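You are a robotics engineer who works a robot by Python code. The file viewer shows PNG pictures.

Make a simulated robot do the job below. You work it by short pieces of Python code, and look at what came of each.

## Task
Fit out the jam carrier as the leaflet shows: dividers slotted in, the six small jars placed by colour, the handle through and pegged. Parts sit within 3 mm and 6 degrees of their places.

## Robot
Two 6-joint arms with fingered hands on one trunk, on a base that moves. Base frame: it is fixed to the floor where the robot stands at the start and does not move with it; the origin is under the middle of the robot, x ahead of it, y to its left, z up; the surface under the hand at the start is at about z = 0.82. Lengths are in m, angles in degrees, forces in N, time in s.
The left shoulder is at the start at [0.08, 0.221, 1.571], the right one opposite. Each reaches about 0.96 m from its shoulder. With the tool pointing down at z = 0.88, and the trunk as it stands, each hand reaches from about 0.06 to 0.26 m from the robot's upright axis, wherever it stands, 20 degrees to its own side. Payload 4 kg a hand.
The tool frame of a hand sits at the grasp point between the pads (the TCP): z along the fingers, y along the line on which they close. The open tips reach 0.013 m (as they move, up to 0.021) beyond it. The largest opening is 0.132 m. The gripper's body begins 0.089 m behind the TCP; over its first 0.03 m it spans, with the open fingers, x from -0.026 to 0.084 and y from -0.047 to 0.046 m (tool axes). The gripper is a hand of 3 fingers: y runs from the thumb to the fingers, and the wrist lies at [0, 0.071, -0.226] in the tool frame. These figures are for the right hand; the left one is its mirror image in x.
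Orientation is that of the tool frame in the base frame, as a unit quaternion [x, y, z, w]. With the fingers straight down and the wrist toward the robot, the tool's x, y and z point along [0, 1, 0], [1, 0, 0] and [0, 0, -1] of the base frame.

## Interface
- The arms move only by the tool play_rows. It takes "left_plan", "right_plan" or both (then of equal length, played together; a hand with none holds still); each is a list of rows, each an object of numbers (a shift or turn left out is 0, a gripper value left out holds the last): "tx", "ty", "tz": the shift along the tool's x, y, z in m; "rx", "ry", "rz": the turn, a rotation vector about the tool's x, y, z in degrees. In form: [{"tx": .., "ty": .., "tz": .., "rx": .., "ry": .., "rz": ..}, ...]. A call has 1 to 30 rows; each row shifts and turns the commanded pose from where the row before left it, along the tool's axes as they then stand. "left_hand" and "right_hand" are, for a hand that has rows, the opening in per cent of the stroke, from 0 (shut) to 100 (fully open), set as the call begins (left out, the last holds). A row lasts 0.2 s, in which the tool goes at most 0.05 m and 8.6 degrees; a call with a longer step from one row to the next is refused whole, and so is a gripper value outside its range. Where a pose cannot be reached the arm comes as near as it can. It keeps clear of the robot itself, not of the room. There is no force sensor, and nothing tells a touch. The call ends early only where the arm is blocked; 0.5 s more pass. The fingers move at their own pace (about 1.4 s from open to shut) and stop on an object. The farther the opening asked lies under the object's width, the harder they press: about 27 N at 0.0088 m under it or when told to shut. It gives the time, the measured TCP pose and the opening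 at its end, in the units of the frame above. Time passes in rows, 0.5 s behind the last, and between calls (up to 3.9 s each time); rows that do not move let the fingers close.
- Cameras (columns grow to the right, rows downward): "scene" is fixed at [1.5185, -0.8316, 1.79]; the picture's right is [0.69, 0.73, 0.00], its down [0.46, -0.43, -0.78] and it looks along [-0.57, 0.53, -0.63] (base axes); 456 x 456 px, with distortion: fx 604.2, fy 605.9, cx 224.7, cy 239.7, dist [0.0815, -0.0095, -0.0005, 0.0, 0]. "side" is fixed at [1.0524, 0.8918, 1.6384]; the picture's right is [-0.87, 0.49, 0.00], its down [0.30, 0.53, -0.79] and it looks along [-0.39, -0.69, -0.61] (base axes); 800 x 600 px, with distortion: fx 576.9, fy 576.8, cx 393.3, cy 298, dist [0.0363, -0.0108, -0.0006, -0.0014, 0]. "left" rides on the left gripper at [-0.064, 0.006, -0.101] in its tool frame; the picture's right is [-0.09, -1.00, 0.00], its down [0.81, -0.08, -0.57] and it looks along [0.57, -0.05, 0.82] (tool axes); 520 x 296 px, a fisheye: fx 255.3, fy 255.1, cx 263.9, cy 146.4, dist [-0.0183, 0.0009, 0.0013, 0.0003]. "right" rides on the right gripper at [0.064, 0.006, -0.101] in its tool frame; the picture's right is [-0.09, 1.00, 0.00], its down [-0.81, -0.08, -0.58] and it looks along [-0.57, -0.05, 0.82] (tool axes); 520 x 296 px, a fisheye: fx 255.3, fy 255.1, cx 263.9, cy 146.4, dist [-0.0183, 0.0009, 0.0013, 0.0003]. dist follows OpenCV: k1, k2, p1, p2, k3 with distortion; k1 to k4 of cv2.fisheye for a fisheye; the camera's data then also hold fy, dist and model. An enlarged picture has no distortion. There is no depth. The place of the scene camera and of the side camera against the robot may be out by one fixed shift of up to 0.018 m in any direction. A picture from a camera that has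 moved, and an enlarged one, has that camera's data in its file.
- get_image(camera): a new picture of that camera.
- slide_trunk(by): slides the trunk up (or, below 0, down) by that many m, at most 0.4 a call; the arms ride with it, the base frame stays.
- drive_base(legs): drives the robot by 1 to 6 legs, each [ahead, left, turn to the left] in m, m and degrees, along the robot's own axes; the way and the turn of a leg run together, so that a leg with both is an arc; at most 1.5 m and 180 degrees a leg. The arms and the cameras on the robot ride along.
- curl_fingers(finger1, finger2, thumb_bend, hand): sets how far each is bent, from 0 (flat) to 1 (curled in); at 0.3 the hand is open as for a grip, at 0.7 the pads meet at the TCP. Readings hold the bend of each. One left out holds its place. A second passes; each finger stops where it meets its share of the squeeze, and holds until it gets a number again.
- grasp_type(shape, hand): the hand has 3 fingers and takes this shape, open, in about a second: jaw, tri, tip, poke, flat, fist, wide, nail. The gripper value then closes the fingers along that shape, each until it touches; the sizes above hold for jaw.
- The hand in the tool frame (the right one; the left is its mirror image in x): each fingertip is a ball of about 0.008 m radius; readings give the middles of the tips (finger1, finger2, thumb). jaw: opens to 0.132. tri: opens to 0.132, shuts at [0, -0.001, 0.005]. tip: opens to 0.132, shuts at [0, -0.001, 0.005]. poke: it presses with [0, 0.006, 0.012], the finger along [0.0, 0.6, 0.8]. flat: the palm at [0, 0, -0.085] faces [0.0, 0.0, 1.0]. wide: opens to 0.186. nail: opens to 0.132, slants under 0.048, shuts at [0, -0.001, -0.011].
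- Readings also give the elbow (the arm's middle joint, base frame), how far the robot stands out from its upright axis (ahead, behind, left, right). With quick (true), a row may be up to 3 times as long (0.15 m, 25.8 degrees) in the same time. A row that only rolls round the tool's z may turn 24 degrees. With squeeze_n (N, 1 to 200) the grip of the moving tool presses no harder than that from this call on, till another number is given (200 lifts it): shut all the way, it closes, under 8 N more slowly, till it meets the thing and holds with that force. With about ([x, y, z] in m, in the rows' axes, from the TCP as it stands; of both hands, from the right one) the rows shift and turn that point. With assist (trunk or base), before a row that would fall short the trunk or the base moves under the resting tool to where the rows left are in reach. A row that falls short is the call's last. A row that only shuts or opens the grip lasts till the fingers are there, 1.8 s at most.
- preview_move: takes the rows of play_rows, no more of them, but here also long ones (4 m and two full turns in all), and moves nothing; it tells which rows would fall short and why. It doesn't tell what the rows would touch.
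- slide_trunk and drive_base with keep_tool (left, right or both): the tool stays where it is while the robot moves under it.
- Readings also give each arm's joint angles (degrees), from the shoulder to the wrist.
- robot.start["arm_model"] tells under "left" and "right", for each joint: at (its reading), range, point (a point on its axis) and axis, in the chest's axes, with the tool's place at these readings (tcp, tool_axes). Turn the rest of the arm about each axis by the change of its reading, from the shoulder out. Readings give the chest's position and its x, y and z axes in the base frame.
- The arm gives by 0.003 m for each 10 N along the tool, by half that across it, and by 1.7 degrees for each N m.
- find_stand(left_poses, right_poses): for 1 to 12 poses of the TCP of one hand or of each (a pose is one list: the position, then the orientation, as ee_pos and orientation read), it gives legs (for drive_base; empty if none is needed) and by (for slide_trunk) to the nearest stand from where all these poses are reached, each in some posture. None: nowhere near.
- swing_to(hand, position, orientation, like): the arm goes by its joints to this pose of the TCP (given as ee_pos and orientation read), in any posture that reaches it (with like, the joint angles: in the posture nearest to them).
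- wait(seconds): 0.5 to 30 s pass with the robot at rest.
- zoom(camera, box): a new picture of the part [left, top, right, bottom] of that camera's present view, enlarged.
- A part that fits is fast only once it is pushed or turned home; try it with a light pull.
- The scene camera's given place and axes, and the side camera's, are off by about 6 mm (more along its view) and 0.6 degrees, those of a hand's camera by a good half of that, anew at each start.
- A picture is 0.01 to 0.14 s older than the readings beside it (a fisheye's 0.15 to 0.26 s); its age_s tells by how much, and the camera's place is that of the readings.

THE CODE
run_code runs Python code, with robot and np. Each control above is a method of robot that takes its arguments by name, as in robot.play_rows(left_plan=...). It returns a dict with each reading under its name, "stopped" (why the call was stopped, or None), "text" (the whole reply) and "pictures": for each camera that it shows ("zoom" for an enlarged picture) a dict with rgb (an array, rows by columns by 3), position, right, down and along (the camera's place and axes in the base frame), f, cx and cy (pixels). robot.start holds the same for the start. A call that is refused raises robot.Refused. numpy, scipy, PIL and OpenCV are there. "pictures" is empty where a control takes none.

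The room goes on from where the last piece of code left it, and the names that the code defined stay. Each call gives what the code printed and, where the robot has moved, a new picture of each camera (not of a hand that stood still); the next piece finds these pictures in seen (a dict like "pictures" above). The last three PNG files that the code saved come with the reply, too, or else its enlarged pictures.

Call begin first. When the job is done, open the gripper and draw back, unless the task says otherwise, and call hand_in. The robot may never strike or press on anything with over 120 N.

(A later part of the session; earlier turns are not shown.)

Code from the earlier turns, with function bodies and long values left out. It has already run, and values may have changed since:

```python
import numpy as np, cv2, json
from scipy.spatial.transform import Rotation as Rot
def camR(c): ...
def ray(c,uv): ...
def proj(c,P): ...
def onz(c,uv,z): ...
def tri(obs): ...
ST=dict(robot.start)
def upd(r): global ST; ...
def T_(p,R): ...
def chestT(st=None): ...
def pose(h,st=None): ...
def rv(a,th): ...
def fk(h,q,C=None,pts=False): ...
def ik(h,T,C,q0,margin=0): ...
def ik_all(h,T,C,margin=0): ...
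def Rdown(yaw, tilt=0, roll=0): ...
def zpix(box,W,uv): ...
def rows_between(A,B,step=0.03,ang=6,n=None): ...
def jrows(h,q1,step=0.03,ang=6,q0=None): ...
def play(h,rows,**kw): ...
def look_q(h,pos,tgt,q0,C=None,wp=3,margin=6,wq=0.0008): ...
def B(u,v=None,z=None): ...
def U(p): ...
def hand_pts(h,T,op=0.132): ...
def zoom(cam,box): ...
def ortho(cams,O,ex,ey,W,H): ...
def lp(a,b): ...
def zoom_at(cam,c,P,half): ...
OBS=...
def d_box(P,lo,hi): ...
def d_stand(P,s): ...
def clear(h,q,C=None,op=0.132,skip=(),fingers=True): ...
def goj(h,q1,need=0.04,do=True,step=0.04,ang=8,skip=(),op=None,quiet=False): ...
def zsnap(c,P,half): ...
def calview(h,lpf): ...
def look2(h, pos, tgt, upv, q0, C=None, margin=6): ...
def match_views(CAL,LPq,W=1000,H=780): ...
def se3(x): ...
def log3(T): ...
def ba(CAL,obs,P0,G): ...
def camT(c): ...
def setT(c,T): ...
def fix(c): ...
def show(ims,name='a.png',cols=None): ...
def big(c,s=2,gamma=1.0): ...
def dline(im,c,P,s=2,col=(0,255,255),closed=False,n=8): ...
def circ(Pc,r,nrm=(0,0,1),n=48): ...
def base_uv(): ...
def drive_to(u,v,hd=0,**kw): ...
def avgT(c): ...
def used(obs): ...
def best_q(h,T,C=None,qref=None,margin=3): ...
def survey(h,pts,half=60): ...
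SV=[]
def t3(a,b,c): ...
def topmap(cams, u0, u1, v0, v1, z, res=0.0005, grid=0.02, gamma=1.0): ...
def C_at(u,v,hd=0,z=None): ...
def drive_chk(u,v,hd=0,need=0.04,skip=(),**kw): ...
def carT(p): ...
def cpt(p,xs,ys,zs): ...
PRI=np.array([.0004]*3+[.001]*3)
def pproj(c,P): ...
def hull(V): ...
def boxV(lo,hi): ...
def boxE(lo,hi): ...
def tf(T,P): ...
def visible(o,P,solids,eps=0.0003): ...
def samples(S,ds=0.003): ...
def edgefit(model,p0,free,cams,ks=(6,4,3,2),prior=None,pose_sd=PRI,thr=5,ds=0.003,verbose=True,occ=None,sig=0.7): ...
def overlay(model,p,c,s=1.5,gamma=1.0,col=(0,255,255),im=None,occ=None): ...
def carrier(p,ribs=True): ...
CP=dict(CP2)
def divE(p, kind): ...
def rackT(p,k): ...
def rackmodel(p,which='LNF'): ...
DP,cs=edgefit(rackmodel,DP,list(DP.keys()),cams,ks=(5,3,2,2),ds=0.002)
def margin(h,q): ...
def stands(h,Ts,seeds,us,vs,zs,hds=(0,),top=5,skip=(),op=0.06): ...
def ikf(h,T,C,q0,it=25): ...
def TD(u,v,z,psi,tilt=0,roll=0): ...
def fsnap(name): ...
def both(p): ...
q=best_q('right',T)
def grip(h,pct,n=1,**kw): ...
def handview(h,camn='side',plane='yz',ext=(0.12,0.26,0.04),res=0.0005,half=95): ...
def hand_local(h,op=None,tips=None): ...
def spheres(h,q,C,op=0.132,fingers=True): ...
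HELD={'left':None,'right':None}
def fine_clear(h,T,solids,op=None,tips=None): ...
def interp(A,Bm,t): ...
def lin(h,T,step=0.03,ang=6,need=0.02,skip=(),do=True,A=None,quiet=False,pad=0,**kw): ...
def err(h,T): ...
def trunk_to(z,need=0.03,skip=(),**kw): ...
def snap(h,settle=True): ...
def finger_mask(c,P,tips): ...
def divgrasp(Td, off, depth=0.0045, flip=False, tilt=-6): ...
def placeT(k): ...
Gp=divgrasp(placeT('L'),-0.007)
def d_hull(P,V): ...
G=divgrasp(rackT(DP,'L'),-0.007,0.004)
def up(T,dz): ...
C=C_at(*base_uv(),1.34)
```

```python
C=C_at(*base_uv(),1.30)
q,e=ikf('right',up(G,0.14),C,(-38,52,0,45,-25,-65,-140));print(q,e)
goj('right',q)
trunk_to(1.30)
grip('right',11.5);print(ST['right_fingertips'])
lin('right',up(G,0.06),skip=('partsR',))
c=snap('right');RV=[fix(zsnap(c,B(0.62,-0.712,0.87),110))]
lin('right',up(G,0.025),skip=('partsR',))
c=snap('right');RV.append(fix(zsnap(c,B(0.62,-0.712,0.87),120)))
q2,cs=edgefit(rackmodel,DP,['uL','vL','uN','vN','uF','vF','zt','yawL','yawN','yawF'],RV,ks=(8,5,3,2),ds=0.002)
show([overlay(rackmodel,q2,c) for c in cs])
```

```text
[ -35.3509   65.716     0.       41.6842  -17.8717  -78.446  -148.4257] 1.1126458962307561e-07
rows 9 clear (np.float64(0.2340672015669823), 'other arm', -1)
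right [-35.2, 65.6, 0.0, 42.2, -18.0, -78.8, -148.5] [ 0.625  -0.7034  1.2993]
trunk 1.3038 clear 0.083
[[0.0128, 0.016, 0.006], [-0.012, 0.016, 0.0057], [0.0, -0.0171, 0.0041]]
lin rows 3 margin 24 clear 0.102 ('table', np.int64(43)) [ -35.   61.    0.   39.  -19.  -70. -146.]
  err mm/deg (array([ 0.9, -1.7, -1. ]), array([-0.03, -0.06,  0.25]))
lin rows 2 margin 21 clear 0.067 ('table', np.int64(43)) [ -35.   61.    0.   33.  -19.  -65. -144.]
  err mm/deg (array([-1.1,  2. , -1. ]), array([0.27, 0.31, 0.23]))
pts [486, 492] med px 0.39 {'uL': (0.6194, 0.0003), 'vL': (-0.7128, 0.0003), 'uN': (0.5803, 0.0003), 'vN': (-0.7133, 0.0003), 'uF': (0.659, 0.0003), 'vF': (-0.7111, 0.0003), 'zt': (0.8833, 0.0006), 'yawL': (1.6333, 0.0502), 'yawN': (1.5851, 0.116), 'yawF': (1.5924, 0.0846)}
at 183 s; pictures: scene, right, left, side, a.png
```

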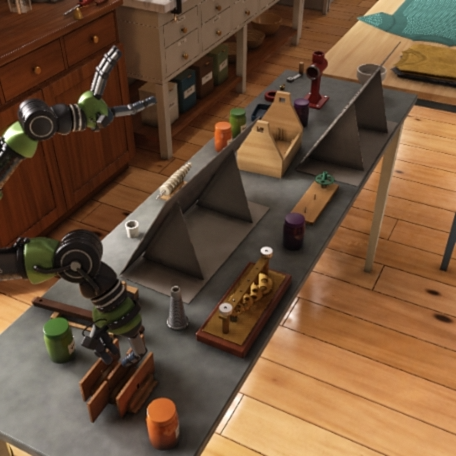

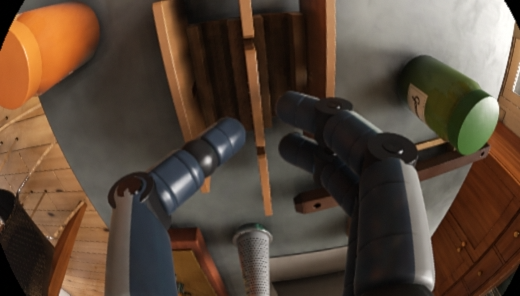

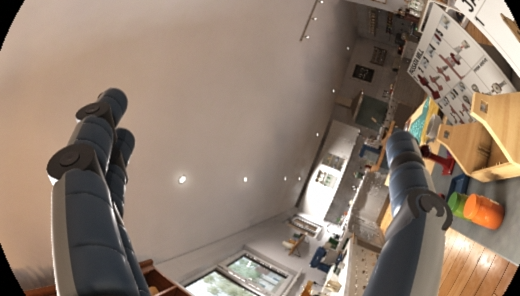

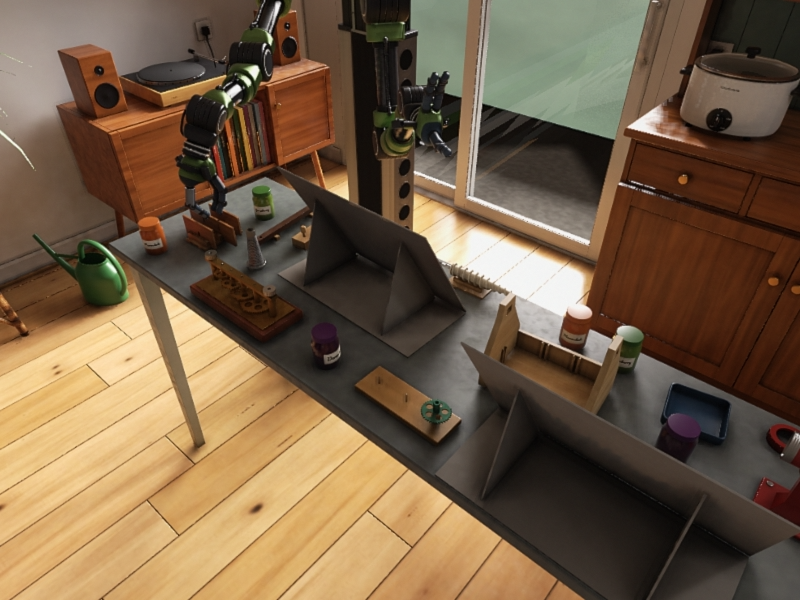

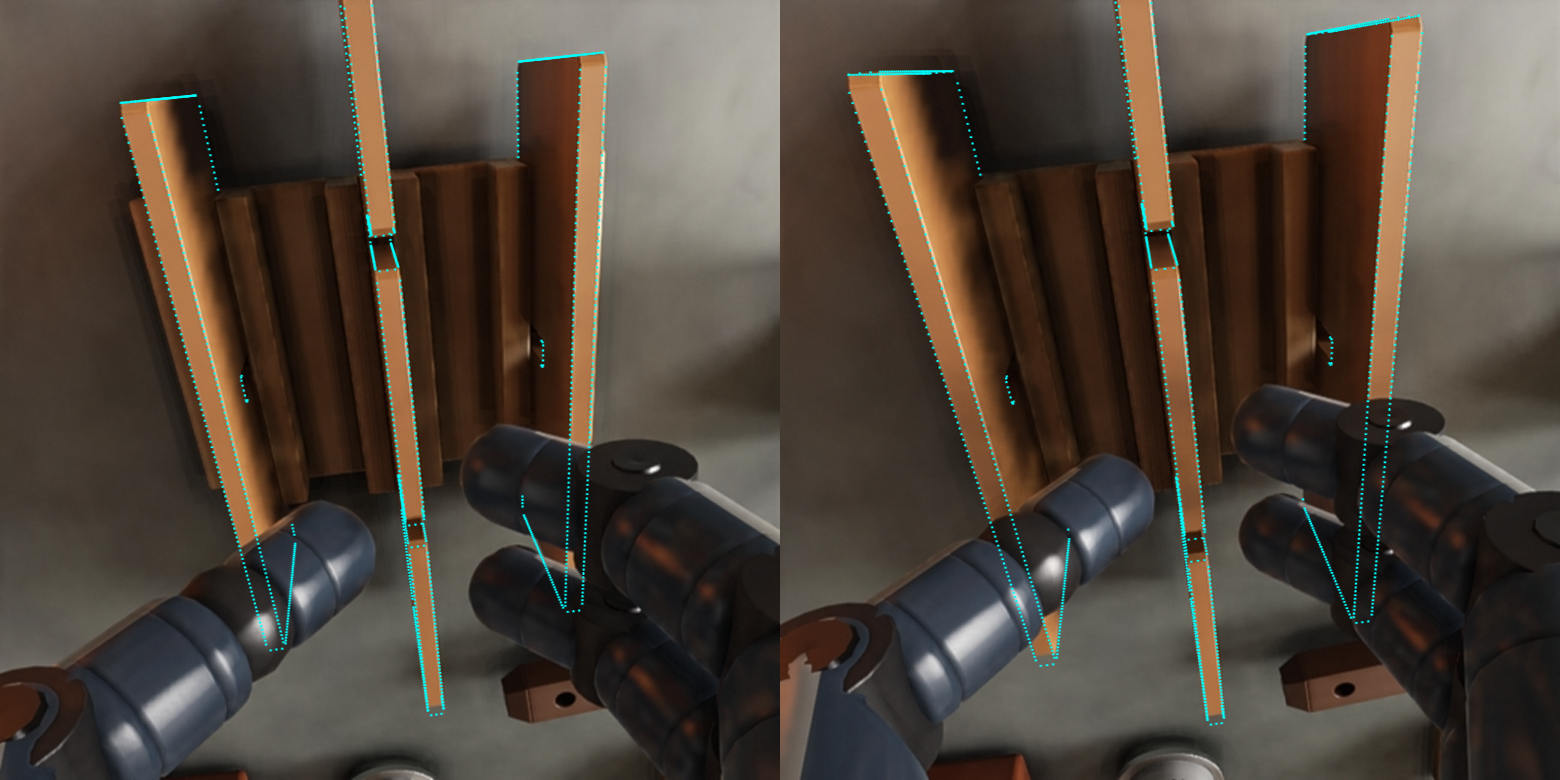

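```python
def rel(h,d=(0,0,0),w=(0,0,0),n=1,pad=0,about=None,**kw):
    # shift d (m) and turn w (deg) in table axes; turn about the base-frame point "about"
    A=pose(h);R=Rot.from_rotvec(np.radians(B(w))).as_matrix();p=A[:3,3] if about is None else np.array(about)
    N=T_(p+R@(A[:3,3]-p)+B(d),R@A[:3,:3]);return play(h,rows_between(A,N,n=n)+[{}]*pad,**kw)
DPf=dict(q2)
def vis_rack():
    c=snap('right');z=fix(zsnap(c,B(0.62,-0.712,0.87),120))
    _,cs=edgefit(rackmodel,DPf,[],[z],ks=(10,6,3,2),ds=0.002,pose_sd=PRI*2,verbose=False)
    return camT(cs[0])@np.linalg.inv(camT(z))@z['toolf'],z['toolf']
ref,_=vis_rack();cum=np.zeros(3)
for d in [(0,0,0),(0,.001,0),(0,.001,0),(0,-.001,0),(0,-.001,0),(0,-.001,0),(0,-.001,0),(0,.002,0),(.001,0,0),(-.001,0,0),(-.001,0,0),(0.001,0,0),(0,0,0.005),(0,0,-0.005)]:
    rel('right',d);cum+=d;a=U(pose('right')[:3,3]-ref[:3,3])*1e3;V,Rr=vis_rack()
    print('cmd',cum*1e3,'vis',np.round(U(V[:3,3]-ref[:3,3])*1e3,2),'read',np.round(a,1),np.round(U(Rr[:3,3]-ref[:3,3])*1e3,1),'rot',np.round(U(np.degrees(Rot.from_matrix(V[:3,:3]@ref[:3,:3].T).as_rotvec())),2))
```

```text
cmd [0. 0. 0.] vis [0.02 0.01 0.08] read [-0.6  0.3 -0.6] [-0.3 -0.  -0.5] rot [0.01 0.   0.  ]
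cmd [0. 1. 0.] vis [-0.01  0.92 -0.25] read [-0.1  1.1 -0.8] [ 0.   1.4 -0.6] rot [-0.03  0.05  0.  ]
cmd [0. 2. 0.] vis [-0.27  2.    0.06] read [-0.6  2.9  0.5] [ 0.1  2.6 -0.1] rot [0.   0.08 0.  ]
cmd [0. 1. 0.] vis [ 0.25  1.52 -0.19] read [-0.9  1.9 -0.7] [ 0.   2.  -0.7] rot [-0.02  0.05 -0.01]
cmd [0. 0. 0.] vis [ 0.08 -0.15  0.53] read [-0.6  0.4 -0.4] [-0.2 -0.1 -0.1] rot [ 0.01  0.01 -0.01]
cmd [ 0. -1.  0.] vis [ 0.05 -1.84 -0.22] read [-0.4 -1.8 -0.6] [ 0.6 -1.7 -0.7] rot [0.03 0.03 0.  ]
cmd [ 0. -2.  0.] vis [-0.14 -3.81 -0.22] read [-0.6 -4.1 -1.2] [-0.5 -3.9 -0.8] rot [-0.06  0.06  0.02]
cmd [0. 0. 0.] vis [-0.51 -0.84  0.19] read [-2.2 -0.7  0.1] [-1.8 -0.5  0.4] rot [0.01 0.06 0.  ]
cmd [1. 0. 0.] vis [ 0.74 -0.82  0.08] read [ 0.1 -1.4  0.3] [ 0.1 -1.1 -0.1] rot [ 0.05  0.02 -0.03]
cmd [0. 0. 0.] vis [-0.43 -0.82  0.61] read [-0.5 -1.   0.9] [-0.6 -0.9  0.5] rot [0.03 0.06 0.02]
cmd [-1.  0.  0.] vis [-1.4  -0.85  0.43] read [-2.4 -1.3  0.1] [-1.9 -1.   0.1] rot [0.03 0.27 0.04]
cmd [0. 0. 0.] vis [-0.26 -0.84  0.28] read [-1.4 -1.7  0.5] [-0.8 -1.5 -0. ] rot [ 0.04  0.07 -0.  ]
cmd [0. 0. 5.] vis [-0.41 -0.39  4.8 ] read [ 0.2 -1.   3.6] [-0.6 -0.3  4.4] rot [0.02 0.08 0.02]
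cmd [0. 0. 0.] vis [-0.13 -0.79  0.15] read [ 0.  -0.9  0.4] [-0.1 -0.4  0.1] rot [-0.    0.02 -0.  ]
at 199 s; pictures: scene, side, 430_zoom.png, 434_zoom.png, 438_zoom.png
```

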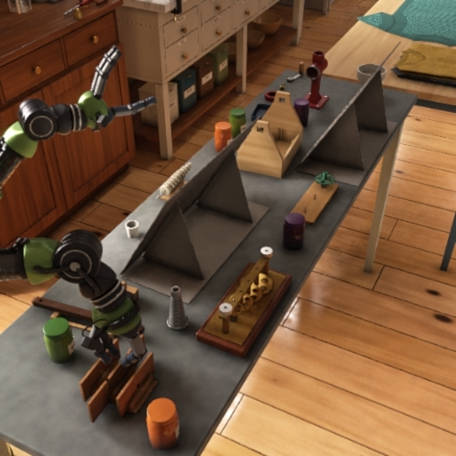

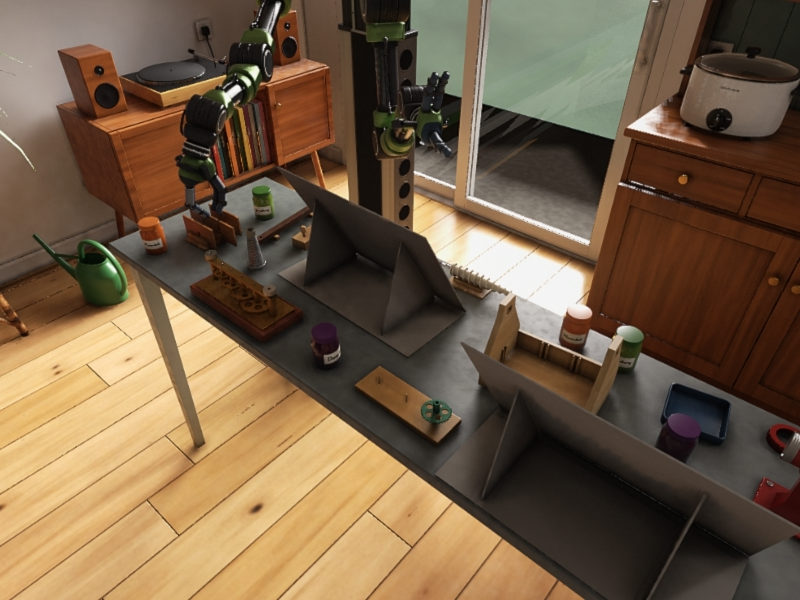

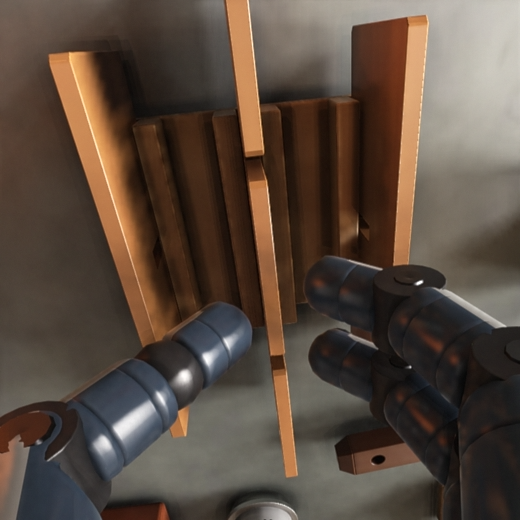

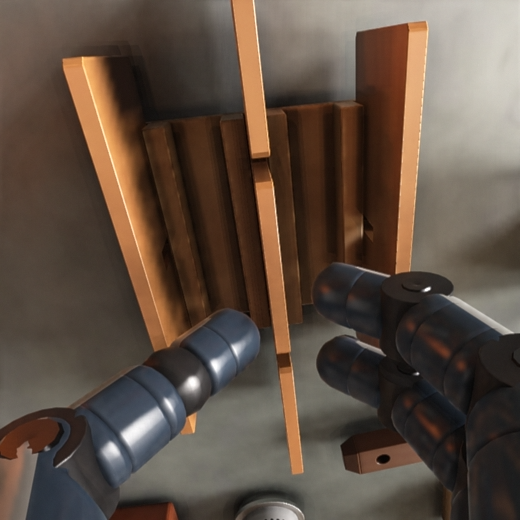

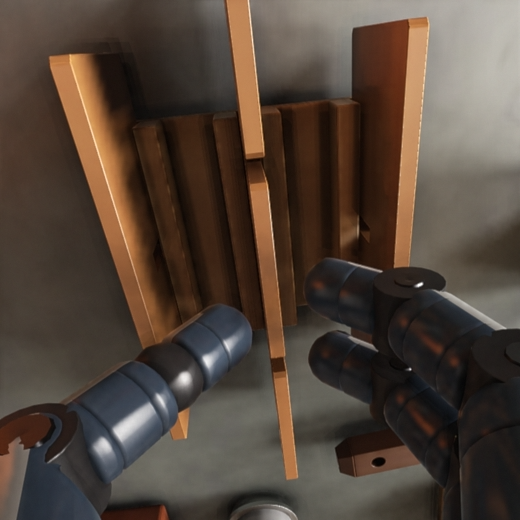

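```python
grip('right',8);print(ST['right_fingertips'],ST['right_opening'])
DP0=dict(DP)
def rackrigid(which='LNF'):
    def m(p):
        D=T_(B(0.62+p['du'],-0.712+p['dv'],p['dz']),rv([0,0,1],np.radians(p['yaw'])))@T_(-B(0.62,-0.712,0),np.eye(3));S,so=rackmodel(DP0,which);m.D=D
        return tf(D,np.array(S)),[tf(D,V) for V in so]
    return m
c=snap('right');z=fix(zsnap(c,B(0.62,-0.712,0.87),120));m=rackrigid()
rp,cs=edgefit(m,dict(du=0,dv=0,dz=0.002,yaw=0),['du','dv','dz','yaw'],[z],ks=(10,6,3,2),ds=0.002)
c2=fsnap('side');zs=fix(zsnap(c2,B(0.62,-0.712,0.89),40));im=overlay(rackmodel,DP0,zs,1)
for tt,r_ in zip(ST['right_fingertips'],(0.008,0.008,0.009)):
    P=tf(z['toolf'],tt);dline(im,zs,circ(P,r_,P-zs['position']),1,(255,0,255),n=2)
c2=fsnap('scene');zs=fix(zsnap(c2,B(0.62,-0.712,0.89),40));im2=overlay(rackmodel,DP0,zs,1.6)
for tt,r_ in zip(ST['right_fingertips'],(0.008,0.008,0.009)):
    P=tf(z['toolf'],tt);dline(im2,zs,circ(P,r_,P-zs['position']),1.6,(255,0,255),n=2)
show([overlay(m,rp,cs[0]),im,im2],cols=2)
```

```text
[[0.0116, 0.0102, 0.0042], [-0.0123, 0.01, 0.0041], [-0.0002, -0.0102, 0.002]] 0.011
pts [478] med px 0.51 {'du': (-0.0006, 0.0004), 'dv': (0.0003, 0.0004), 'dz': (0.0013, 0.0004), 'yaw': (0.0402, 0.0633)}
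at 201 s; pictures: scene, right, side, a.png
```

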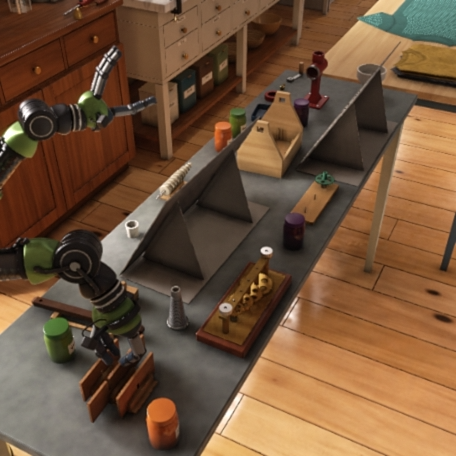

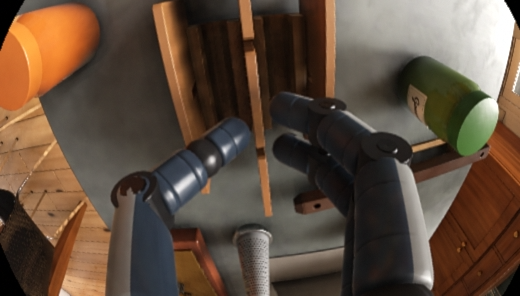

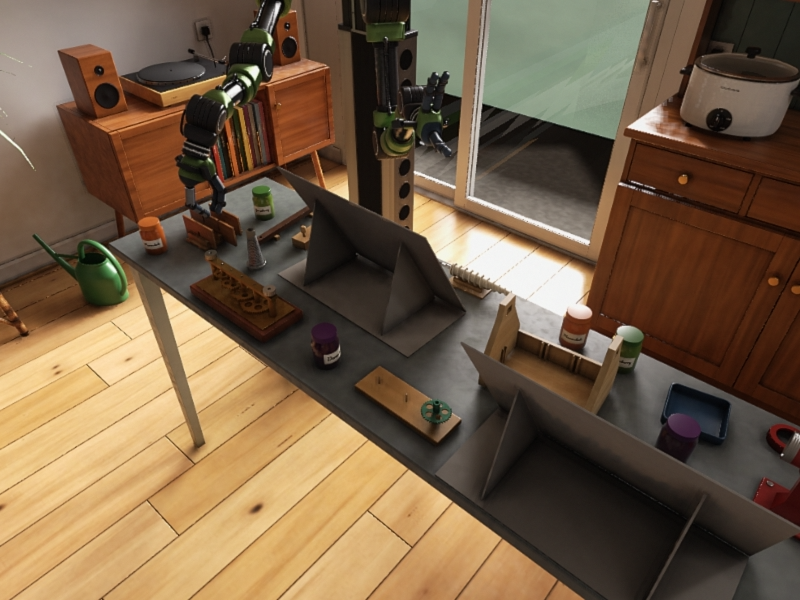

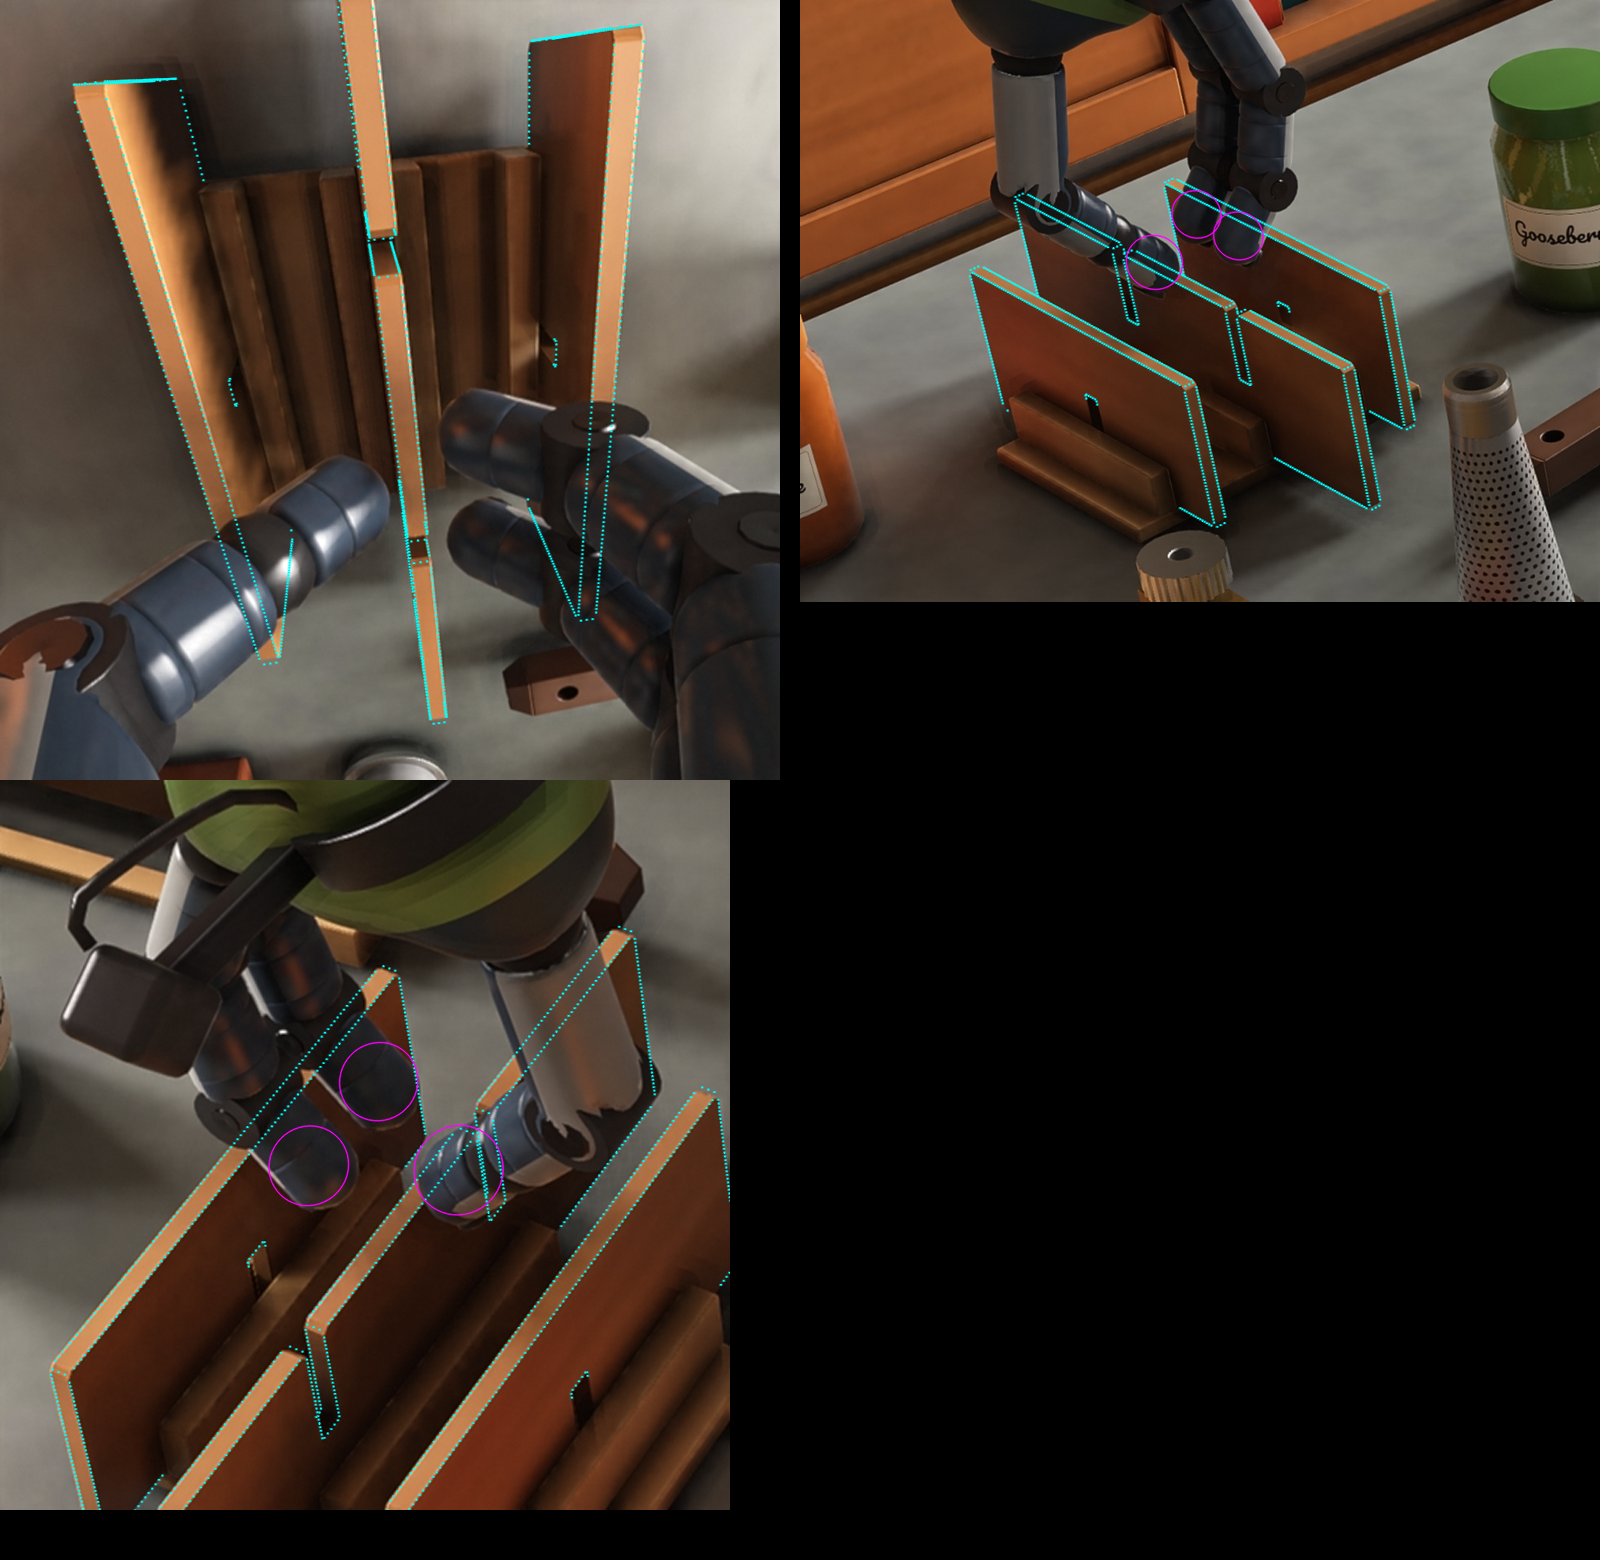

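```python
print(ST['right_fingertips'],ST['right_opening'])
def divE(p,kind):
    L=p['Ll'] if kind=='L' else p['Ls'];t=p['t']/2;H=p['H'];nw=p['nw'];nd=p['nd'];c=p['c'];py=p['py']
    if kind=='L':
        top=[(-L+c,0),(-py-nw-c,0),(-py-nw,-c),(-py-nw,-nd),(-py+nw,-nd),(-py+nw,-c),(-py+nw+c,0)];top=top+[(-a,b) for a,b in top[::-1]];bot=[(L-c,-H),(-L+c,-H)]
        xs=[-L,-py-nw,-py+nw,py-nw,py+nw,L];sol=[np.array([(a,y,b) for y in(-t,t) for a,b in[(xs[i],-H+c),(xs[i],-c),(xs[i]+c,0),(xs[i+1]-c,0),(xs[i+1],-c),(xs[i+1],-H+c),(xs[i]+c,-H),(xs[i+1]-c,-H)]]) for i in(0,2,4)]+[boxV((-L+c,-t,-H),(L-c,t,-nd))]
    else:
        top=[(-L+c,0),(L-c,0)];bot=[(L-c,-H),(nw+c,-H),(nw,-H+c),(nw,-H+nd)];bot=bot+[(-a,b) for a,b in bot[::-1]]
        sol=[np.array([(a,y,b) for y in(-t,t) for a,b in[(x0,-H+c),(x0,-c),(x0+c,0),(x1-c,0),(x1,-c),(x1,-H+c),(x0+c,-H),(x1-c,-H)]]) for x0,x1 in((-L,-nw),(nw,L))]+[boxV((-L+c,-t,-H+nd),(L-c,t,0))]
    pr=top+[(L,-c),(L,-H+c)]+bot+[(-L,-H+c),(-L,-c)];S=[]
    for i,a in enumerate(pr):
        b=pr[(i+1)%len(pr)];S+=[((a[0],y,a[1]),(b[0],y,b[1])) for y in(-t,t)]+[((a[0],-t,a[1]),(a[0],t,a[1]))]
    return np.array(S,float),sol
DP['c']=0.0015
cams=[zs[0] for c,zs in SV]+RV+[z]
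DP,cs=edgefit(rackmodel,DP,[k for k in DP if k[:3]!='rol'],cams,ks=(5,3,2,2),ds=0.0015,pose_sd=PRI*1.5)
DP0=dict(DP)
show([overlay(rackmodel,DP,cs[i]) for i in(1,2,3,6)],'a.png',2)
```

```text
[[0.0128, 0.0137, 0.0053], [-0.0117, 0.0128, 0.0045], [-0.0004, -0.0138, 0.0041]] 0.0108
pts [655, 1025, 1001, 950, 704, 696, 686] med px 0.26 {'Ll': (0.0912, 0.0002), 'Ls': (0.0597, 0.0001), 't': (0.0046, 0.0), 'H': (0.0552, 0.0002), 'nw': (0.0031, 0.0), 'nd': (0.0281, 0.0002), 'py': (0.0314, 0.0001), 'zt': (0.881, 0.0004), 'uL': (0.6197, 0.0003), 'vL': (-0.7121, 0.0003), 'uN': (0.5799, 0.0002), 'vN': (-0.7133, 0.0003), 'uF': (0.6598, 0.0003), 'vF': (-0.711, 0.0003), 'yawL': (1.6348, 0.0357), 'yawN': (1.7008, 0.0431), 'yawF': (1.7006, 0.0439), 'c': (0.0014, 0.0)}
at 201 s; pictures: a.png
```

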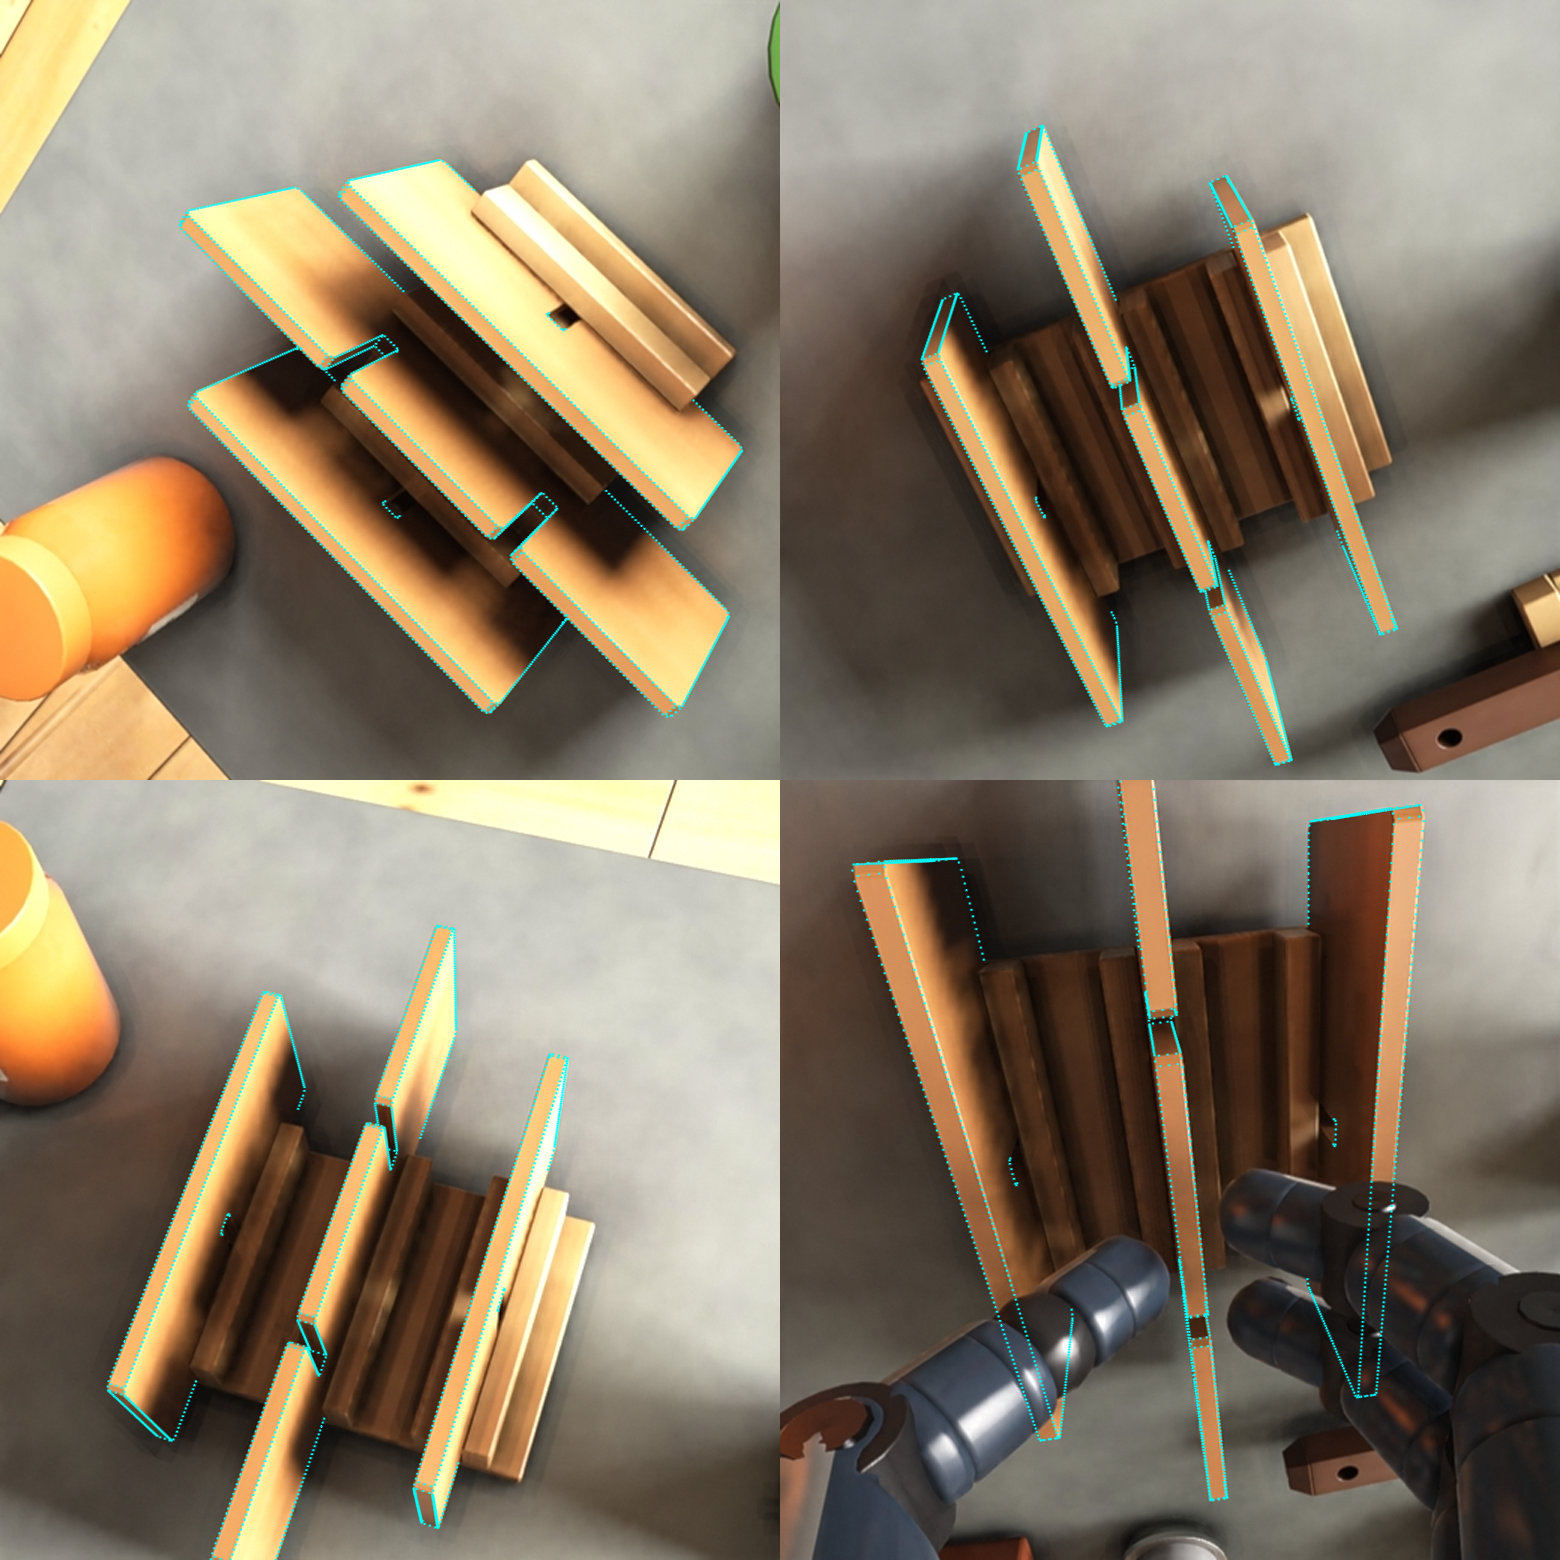

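```python
def vis_tool(h,model,P,half=120,ks=(10,6,3,2),ds=0.002,occ=None,sd=2.5):
    c=snap(h);z=fix(zsnap(c,P,half))
    _,cs=edgefit(model,{},[],[z],ks=ks,ds=ds,pose_sd=PRI*sd,verbose=False,occ=occ)
    return camT(cs[0])@np.linalg.inv(camT(z))@z['toolf'],cs[0]
def diff(A,T): return np.round(U(A[:3,3]-T[:3,3])*1e3,1),np.round(U(np.degrees(Rot.from_matrix(A[:3,:3]@T[:3,:3].T).as_rotvec())),2)
def step_to(h,A,T,step=0.006,ang=2,pad=0,**kw): return play(h,rows_between(A,T,step,ang)+[{}]*pad,**kw)
rk=lambda p:rackmodel(DP,'LNF')
G=divgrasp(rackT(DP,'L'),-0.007,0.0045)
V,cz=vis_tool('right',rk,G[:3,3]);print(diff(V,G))
step_to('right',V,up(G,0.012));V,cz=vis_tool('right',rk,G[:3,3]);print(diff(V,G))
if np.abs(diff(V,G)[0][0])<1.5:
    step_to('right',V,G,0.004);V,cz=vis_tool('right',rk,G[:3,3]);print(diff(V,G))
zs=zsnap(fsnap('scene'),B(0.62,-0.712,0.89),35)
show([overlay(rk,{},cz),big(zs,1.7)])
```

```text
(array([ 0.1,  0.9, 23.6]), array([0.2 , 0.21, 0.2 ]))
(array([-0. ,  0.1, 11.8]), array([-0.27,  0.12, -0.27]))
(array([-0.2,  0.4,  1.7]), array([-0.02, -0.1 , -0.23]))
at 204 s; pictures: scene, right, side, a.png
```

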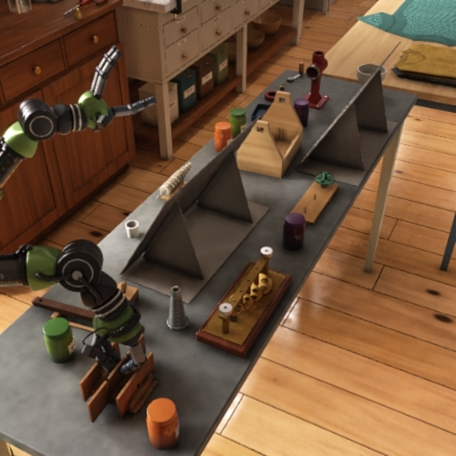

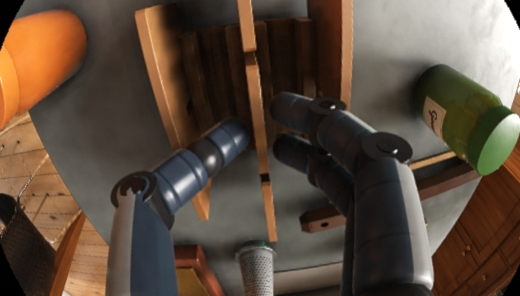

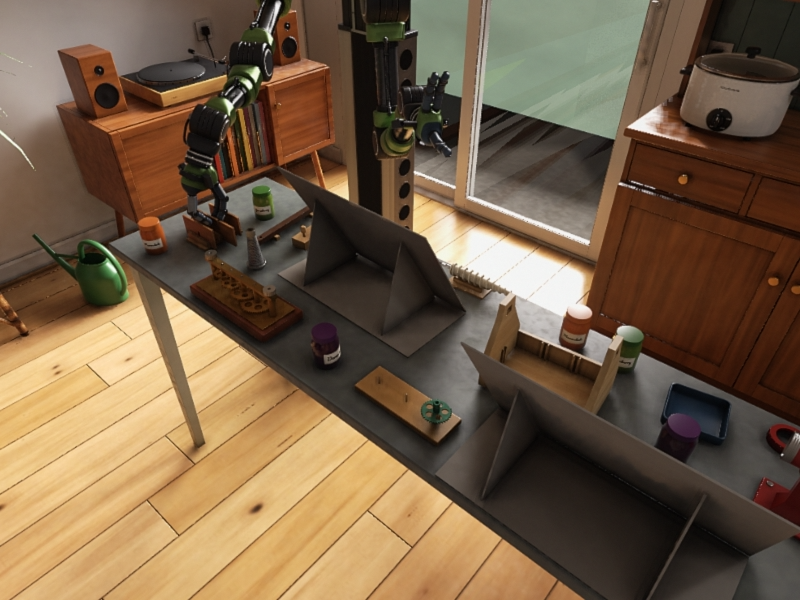

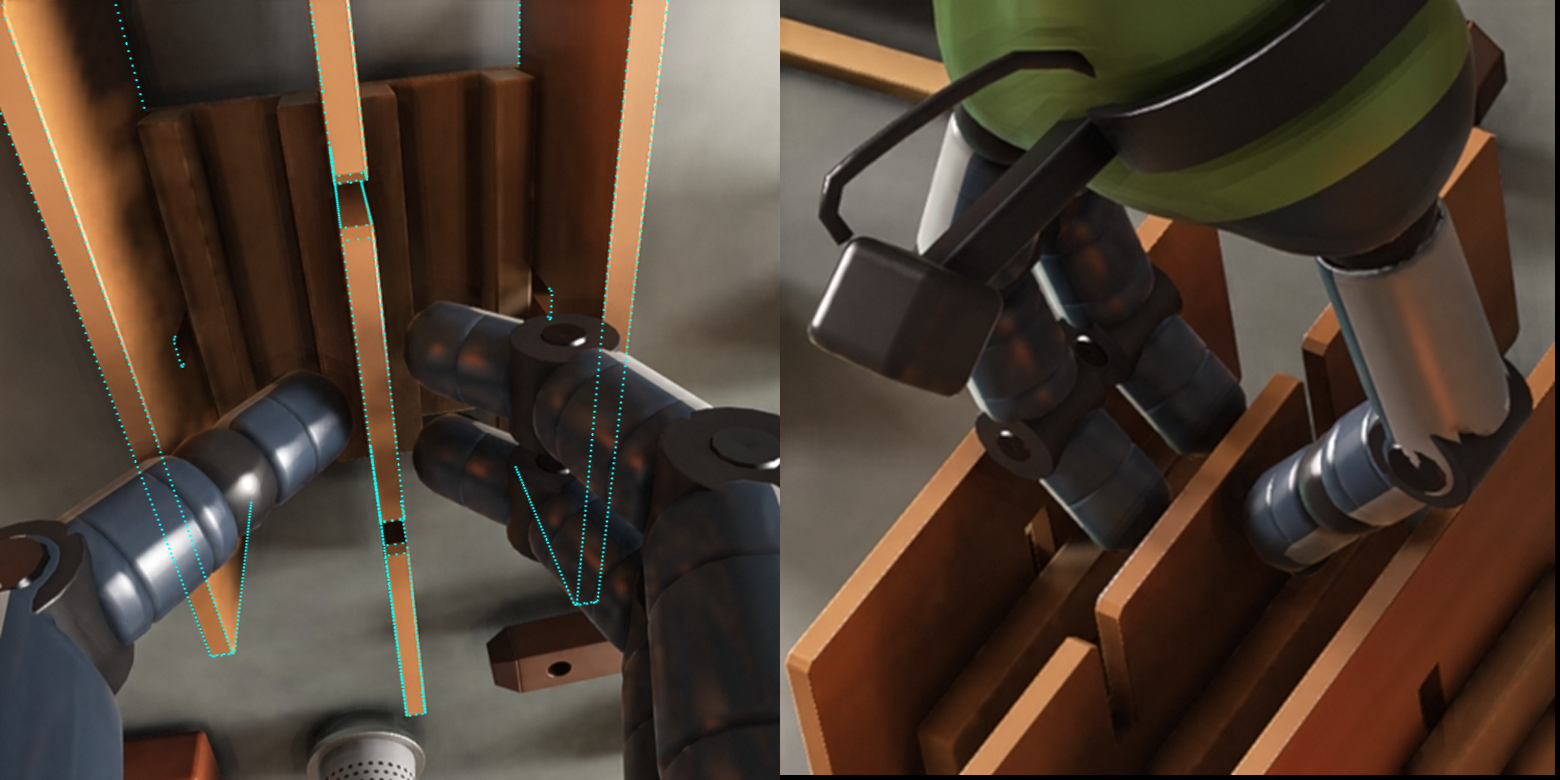

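```python
rel('right',(0,0,-0.001))
grip('right',0,squeeze_n=18);upd(robot.wait(seconds=0.8));print(ST['right_fingertips'],ST['right_opening'],ST['right_bend'])
V,cz=vis_tool('right',lambda p:rackmodel(DP,'NF'),G[:3,3]);print(diff(V,G))
INH={'right':np.linalg.inv(V)@rackT(DP,'L')}
rel('right',(0,0,0.006),n=3)
V,cz2=vis_tool('right',lambda p:rackmodel(DP,'NF'),G[:3,3]);print(diff(V,G),ST['right_fingertips'])
def objmodel(E,T0):
    S,so=E
    def m(p):
        T=T0@T_([p['x'],p['y'],p['z']],Rot.from_rotvec(np.radians([p['rol'],p['pit'],p['yaw']])).as_matrix());m.T=T
        return tf(T,S),[tf(T,V) for V in so]
    return m
P6=dict(x=0,y=0,z=0,rol=0,pit=0,yaw=0)
zs=fix(zsnap(fsnap('scene'),B(0.62,-0.712,0.88),45))
m=objmodel(divE(DP,'L'),V@INH['right'])
show([overlay(m,P6,cz2),overlay(m,P6,zs,1.7)])
```

```text
[[0.0125, 0.0072, 0.0044], [-0.0119, 0.0072, 0.0048], [0.0004, -0.0087, 0.0029]] 0.0042 [0.71, 0.71, 0.68]
(array([ 0.6,  0.3, -0.4]), array([0.34, 0.  , 0.21]))
(array([-0.3,  1. ,  5.5]), array([ 0.3 , -0.  ,  0.24])) [[0.0125, 0.0072, 0.0044], [-0.0119, 0.0072, 0.0048], [0.0004, -0.0087, 0.0029]]
at 209 s; pictures: scene, right, side, a.png
```

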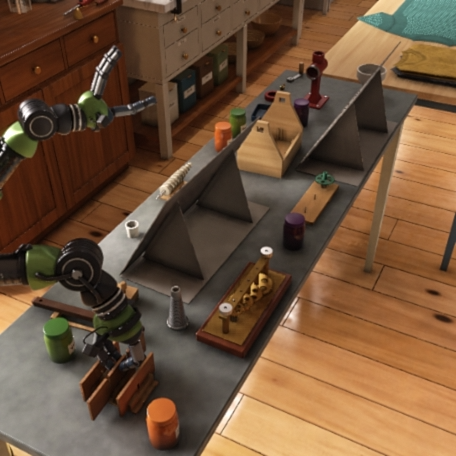

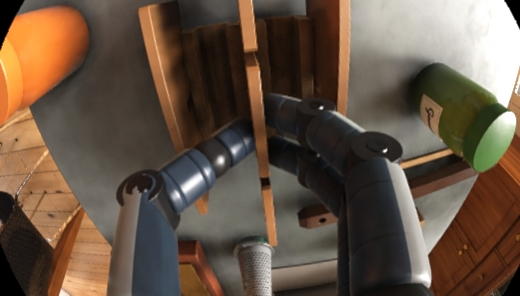

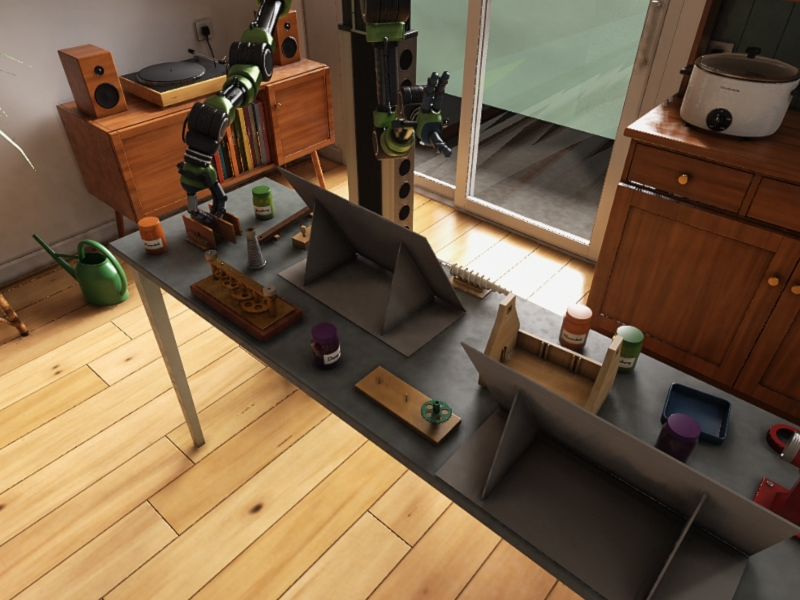

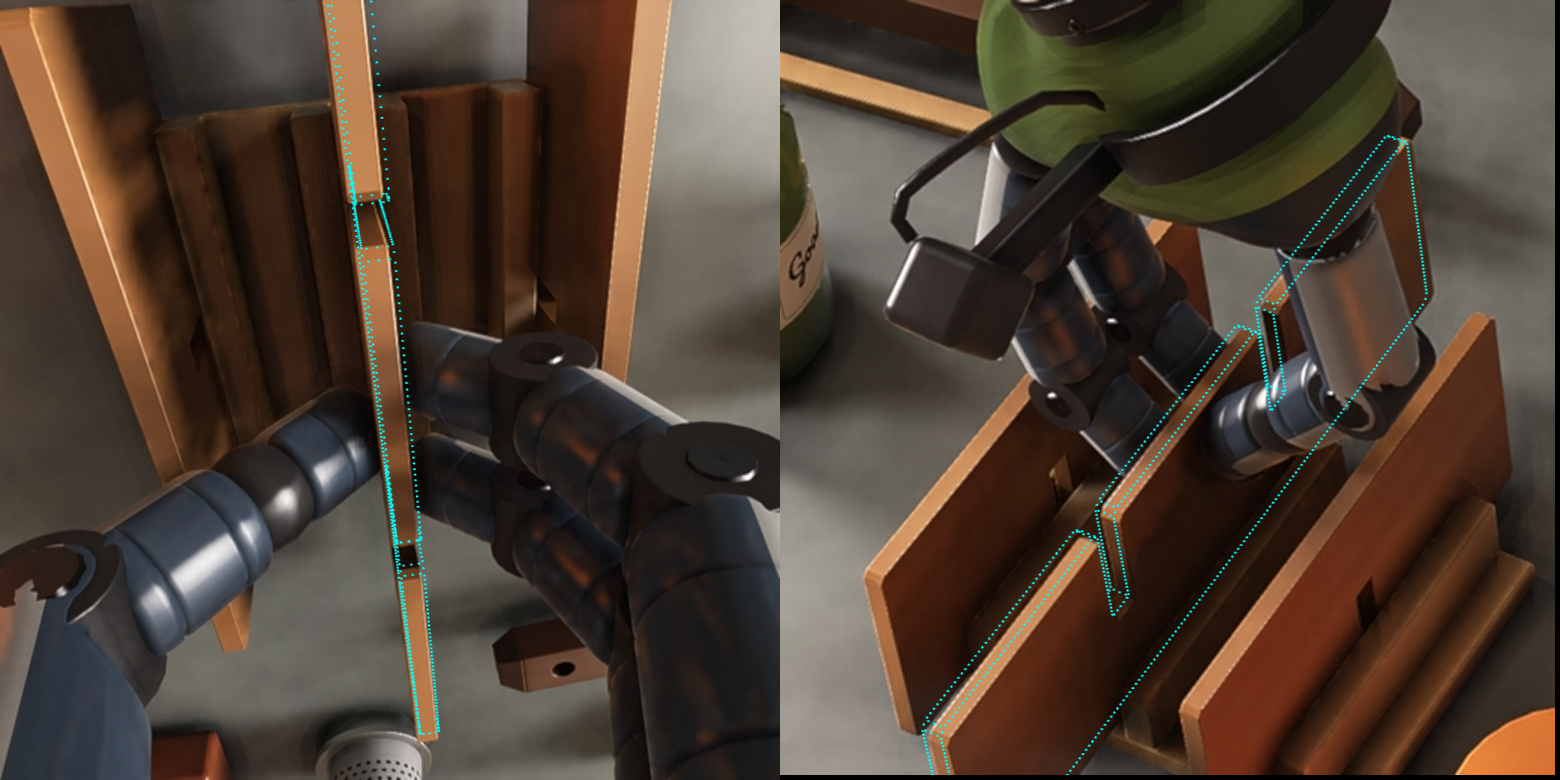

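```python
rel('right',(0,0,0.03),n=6);rel('right',(0,0,0.05),n=3)
def meas_held(h,E,extra=('scene','side'),ks=(8,5,3,2),half=135,fh=45,showit=True,others=(),sd=PRI*2):
    c=snap(h);z=fix(zsnap(c,tf(c['tool'],[0,0,0.005]),half));T0=z['toolf']@INH[h];cams=[z]
    for n in extra:
        cc=snap(n,False) if n in('left','right') else fsnap(n);cams.append(fix(zsnap(cc,tf(T0,[0,0,-0.02]),fh if n!='side' else fh*1.1)))
    m=objmodel(E,T0);p,cs=edgefit(m,P6,list(P6),cams,ks=ks,ds=0.0015,pose_sd=sd,prior=dict(x=.003,y=.003,z=.003,rol=5,pit=3,yaw=3));m(p)
    V=camT(cs[0])@np.linalg.inv(camT(z))@z['toolf'];INH[h]=np.linalg.inv(V)@m.T
    if showit: show([overlay(m,p,c_,780/c_['rgb'].shape[1]) for c_ in cs],cols=2)
    print('in hand',np.round(INH[h][:3,3]*1e3,1),np.round(INH[h][:3,:3].T,3).tolist());return m.T
EL=divE(DP,'L');ES=divE(DP,'S')
Tq=meas_held('right',EL)
```

```text
pts [373, 488, 474] med px 0.34 {'x': (-0.0013, 0.0007), 'y': (-0.001, 0.0007), 'z': (0.0015, 0.0007), 'rol': (-0.1239, 0.0692), 'pit': (-0.5566, 0.0673), 'yaw': (0.3209, 0.0535)}
in hand [ 7.9  0.3 -6.4] [[-1.0, 0.0, -0.004], [-0.0, 0.994, 0.107], [0.004, 0.107, -0.994]]
at 212 s; pictures: scene, right, side, a.png
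```

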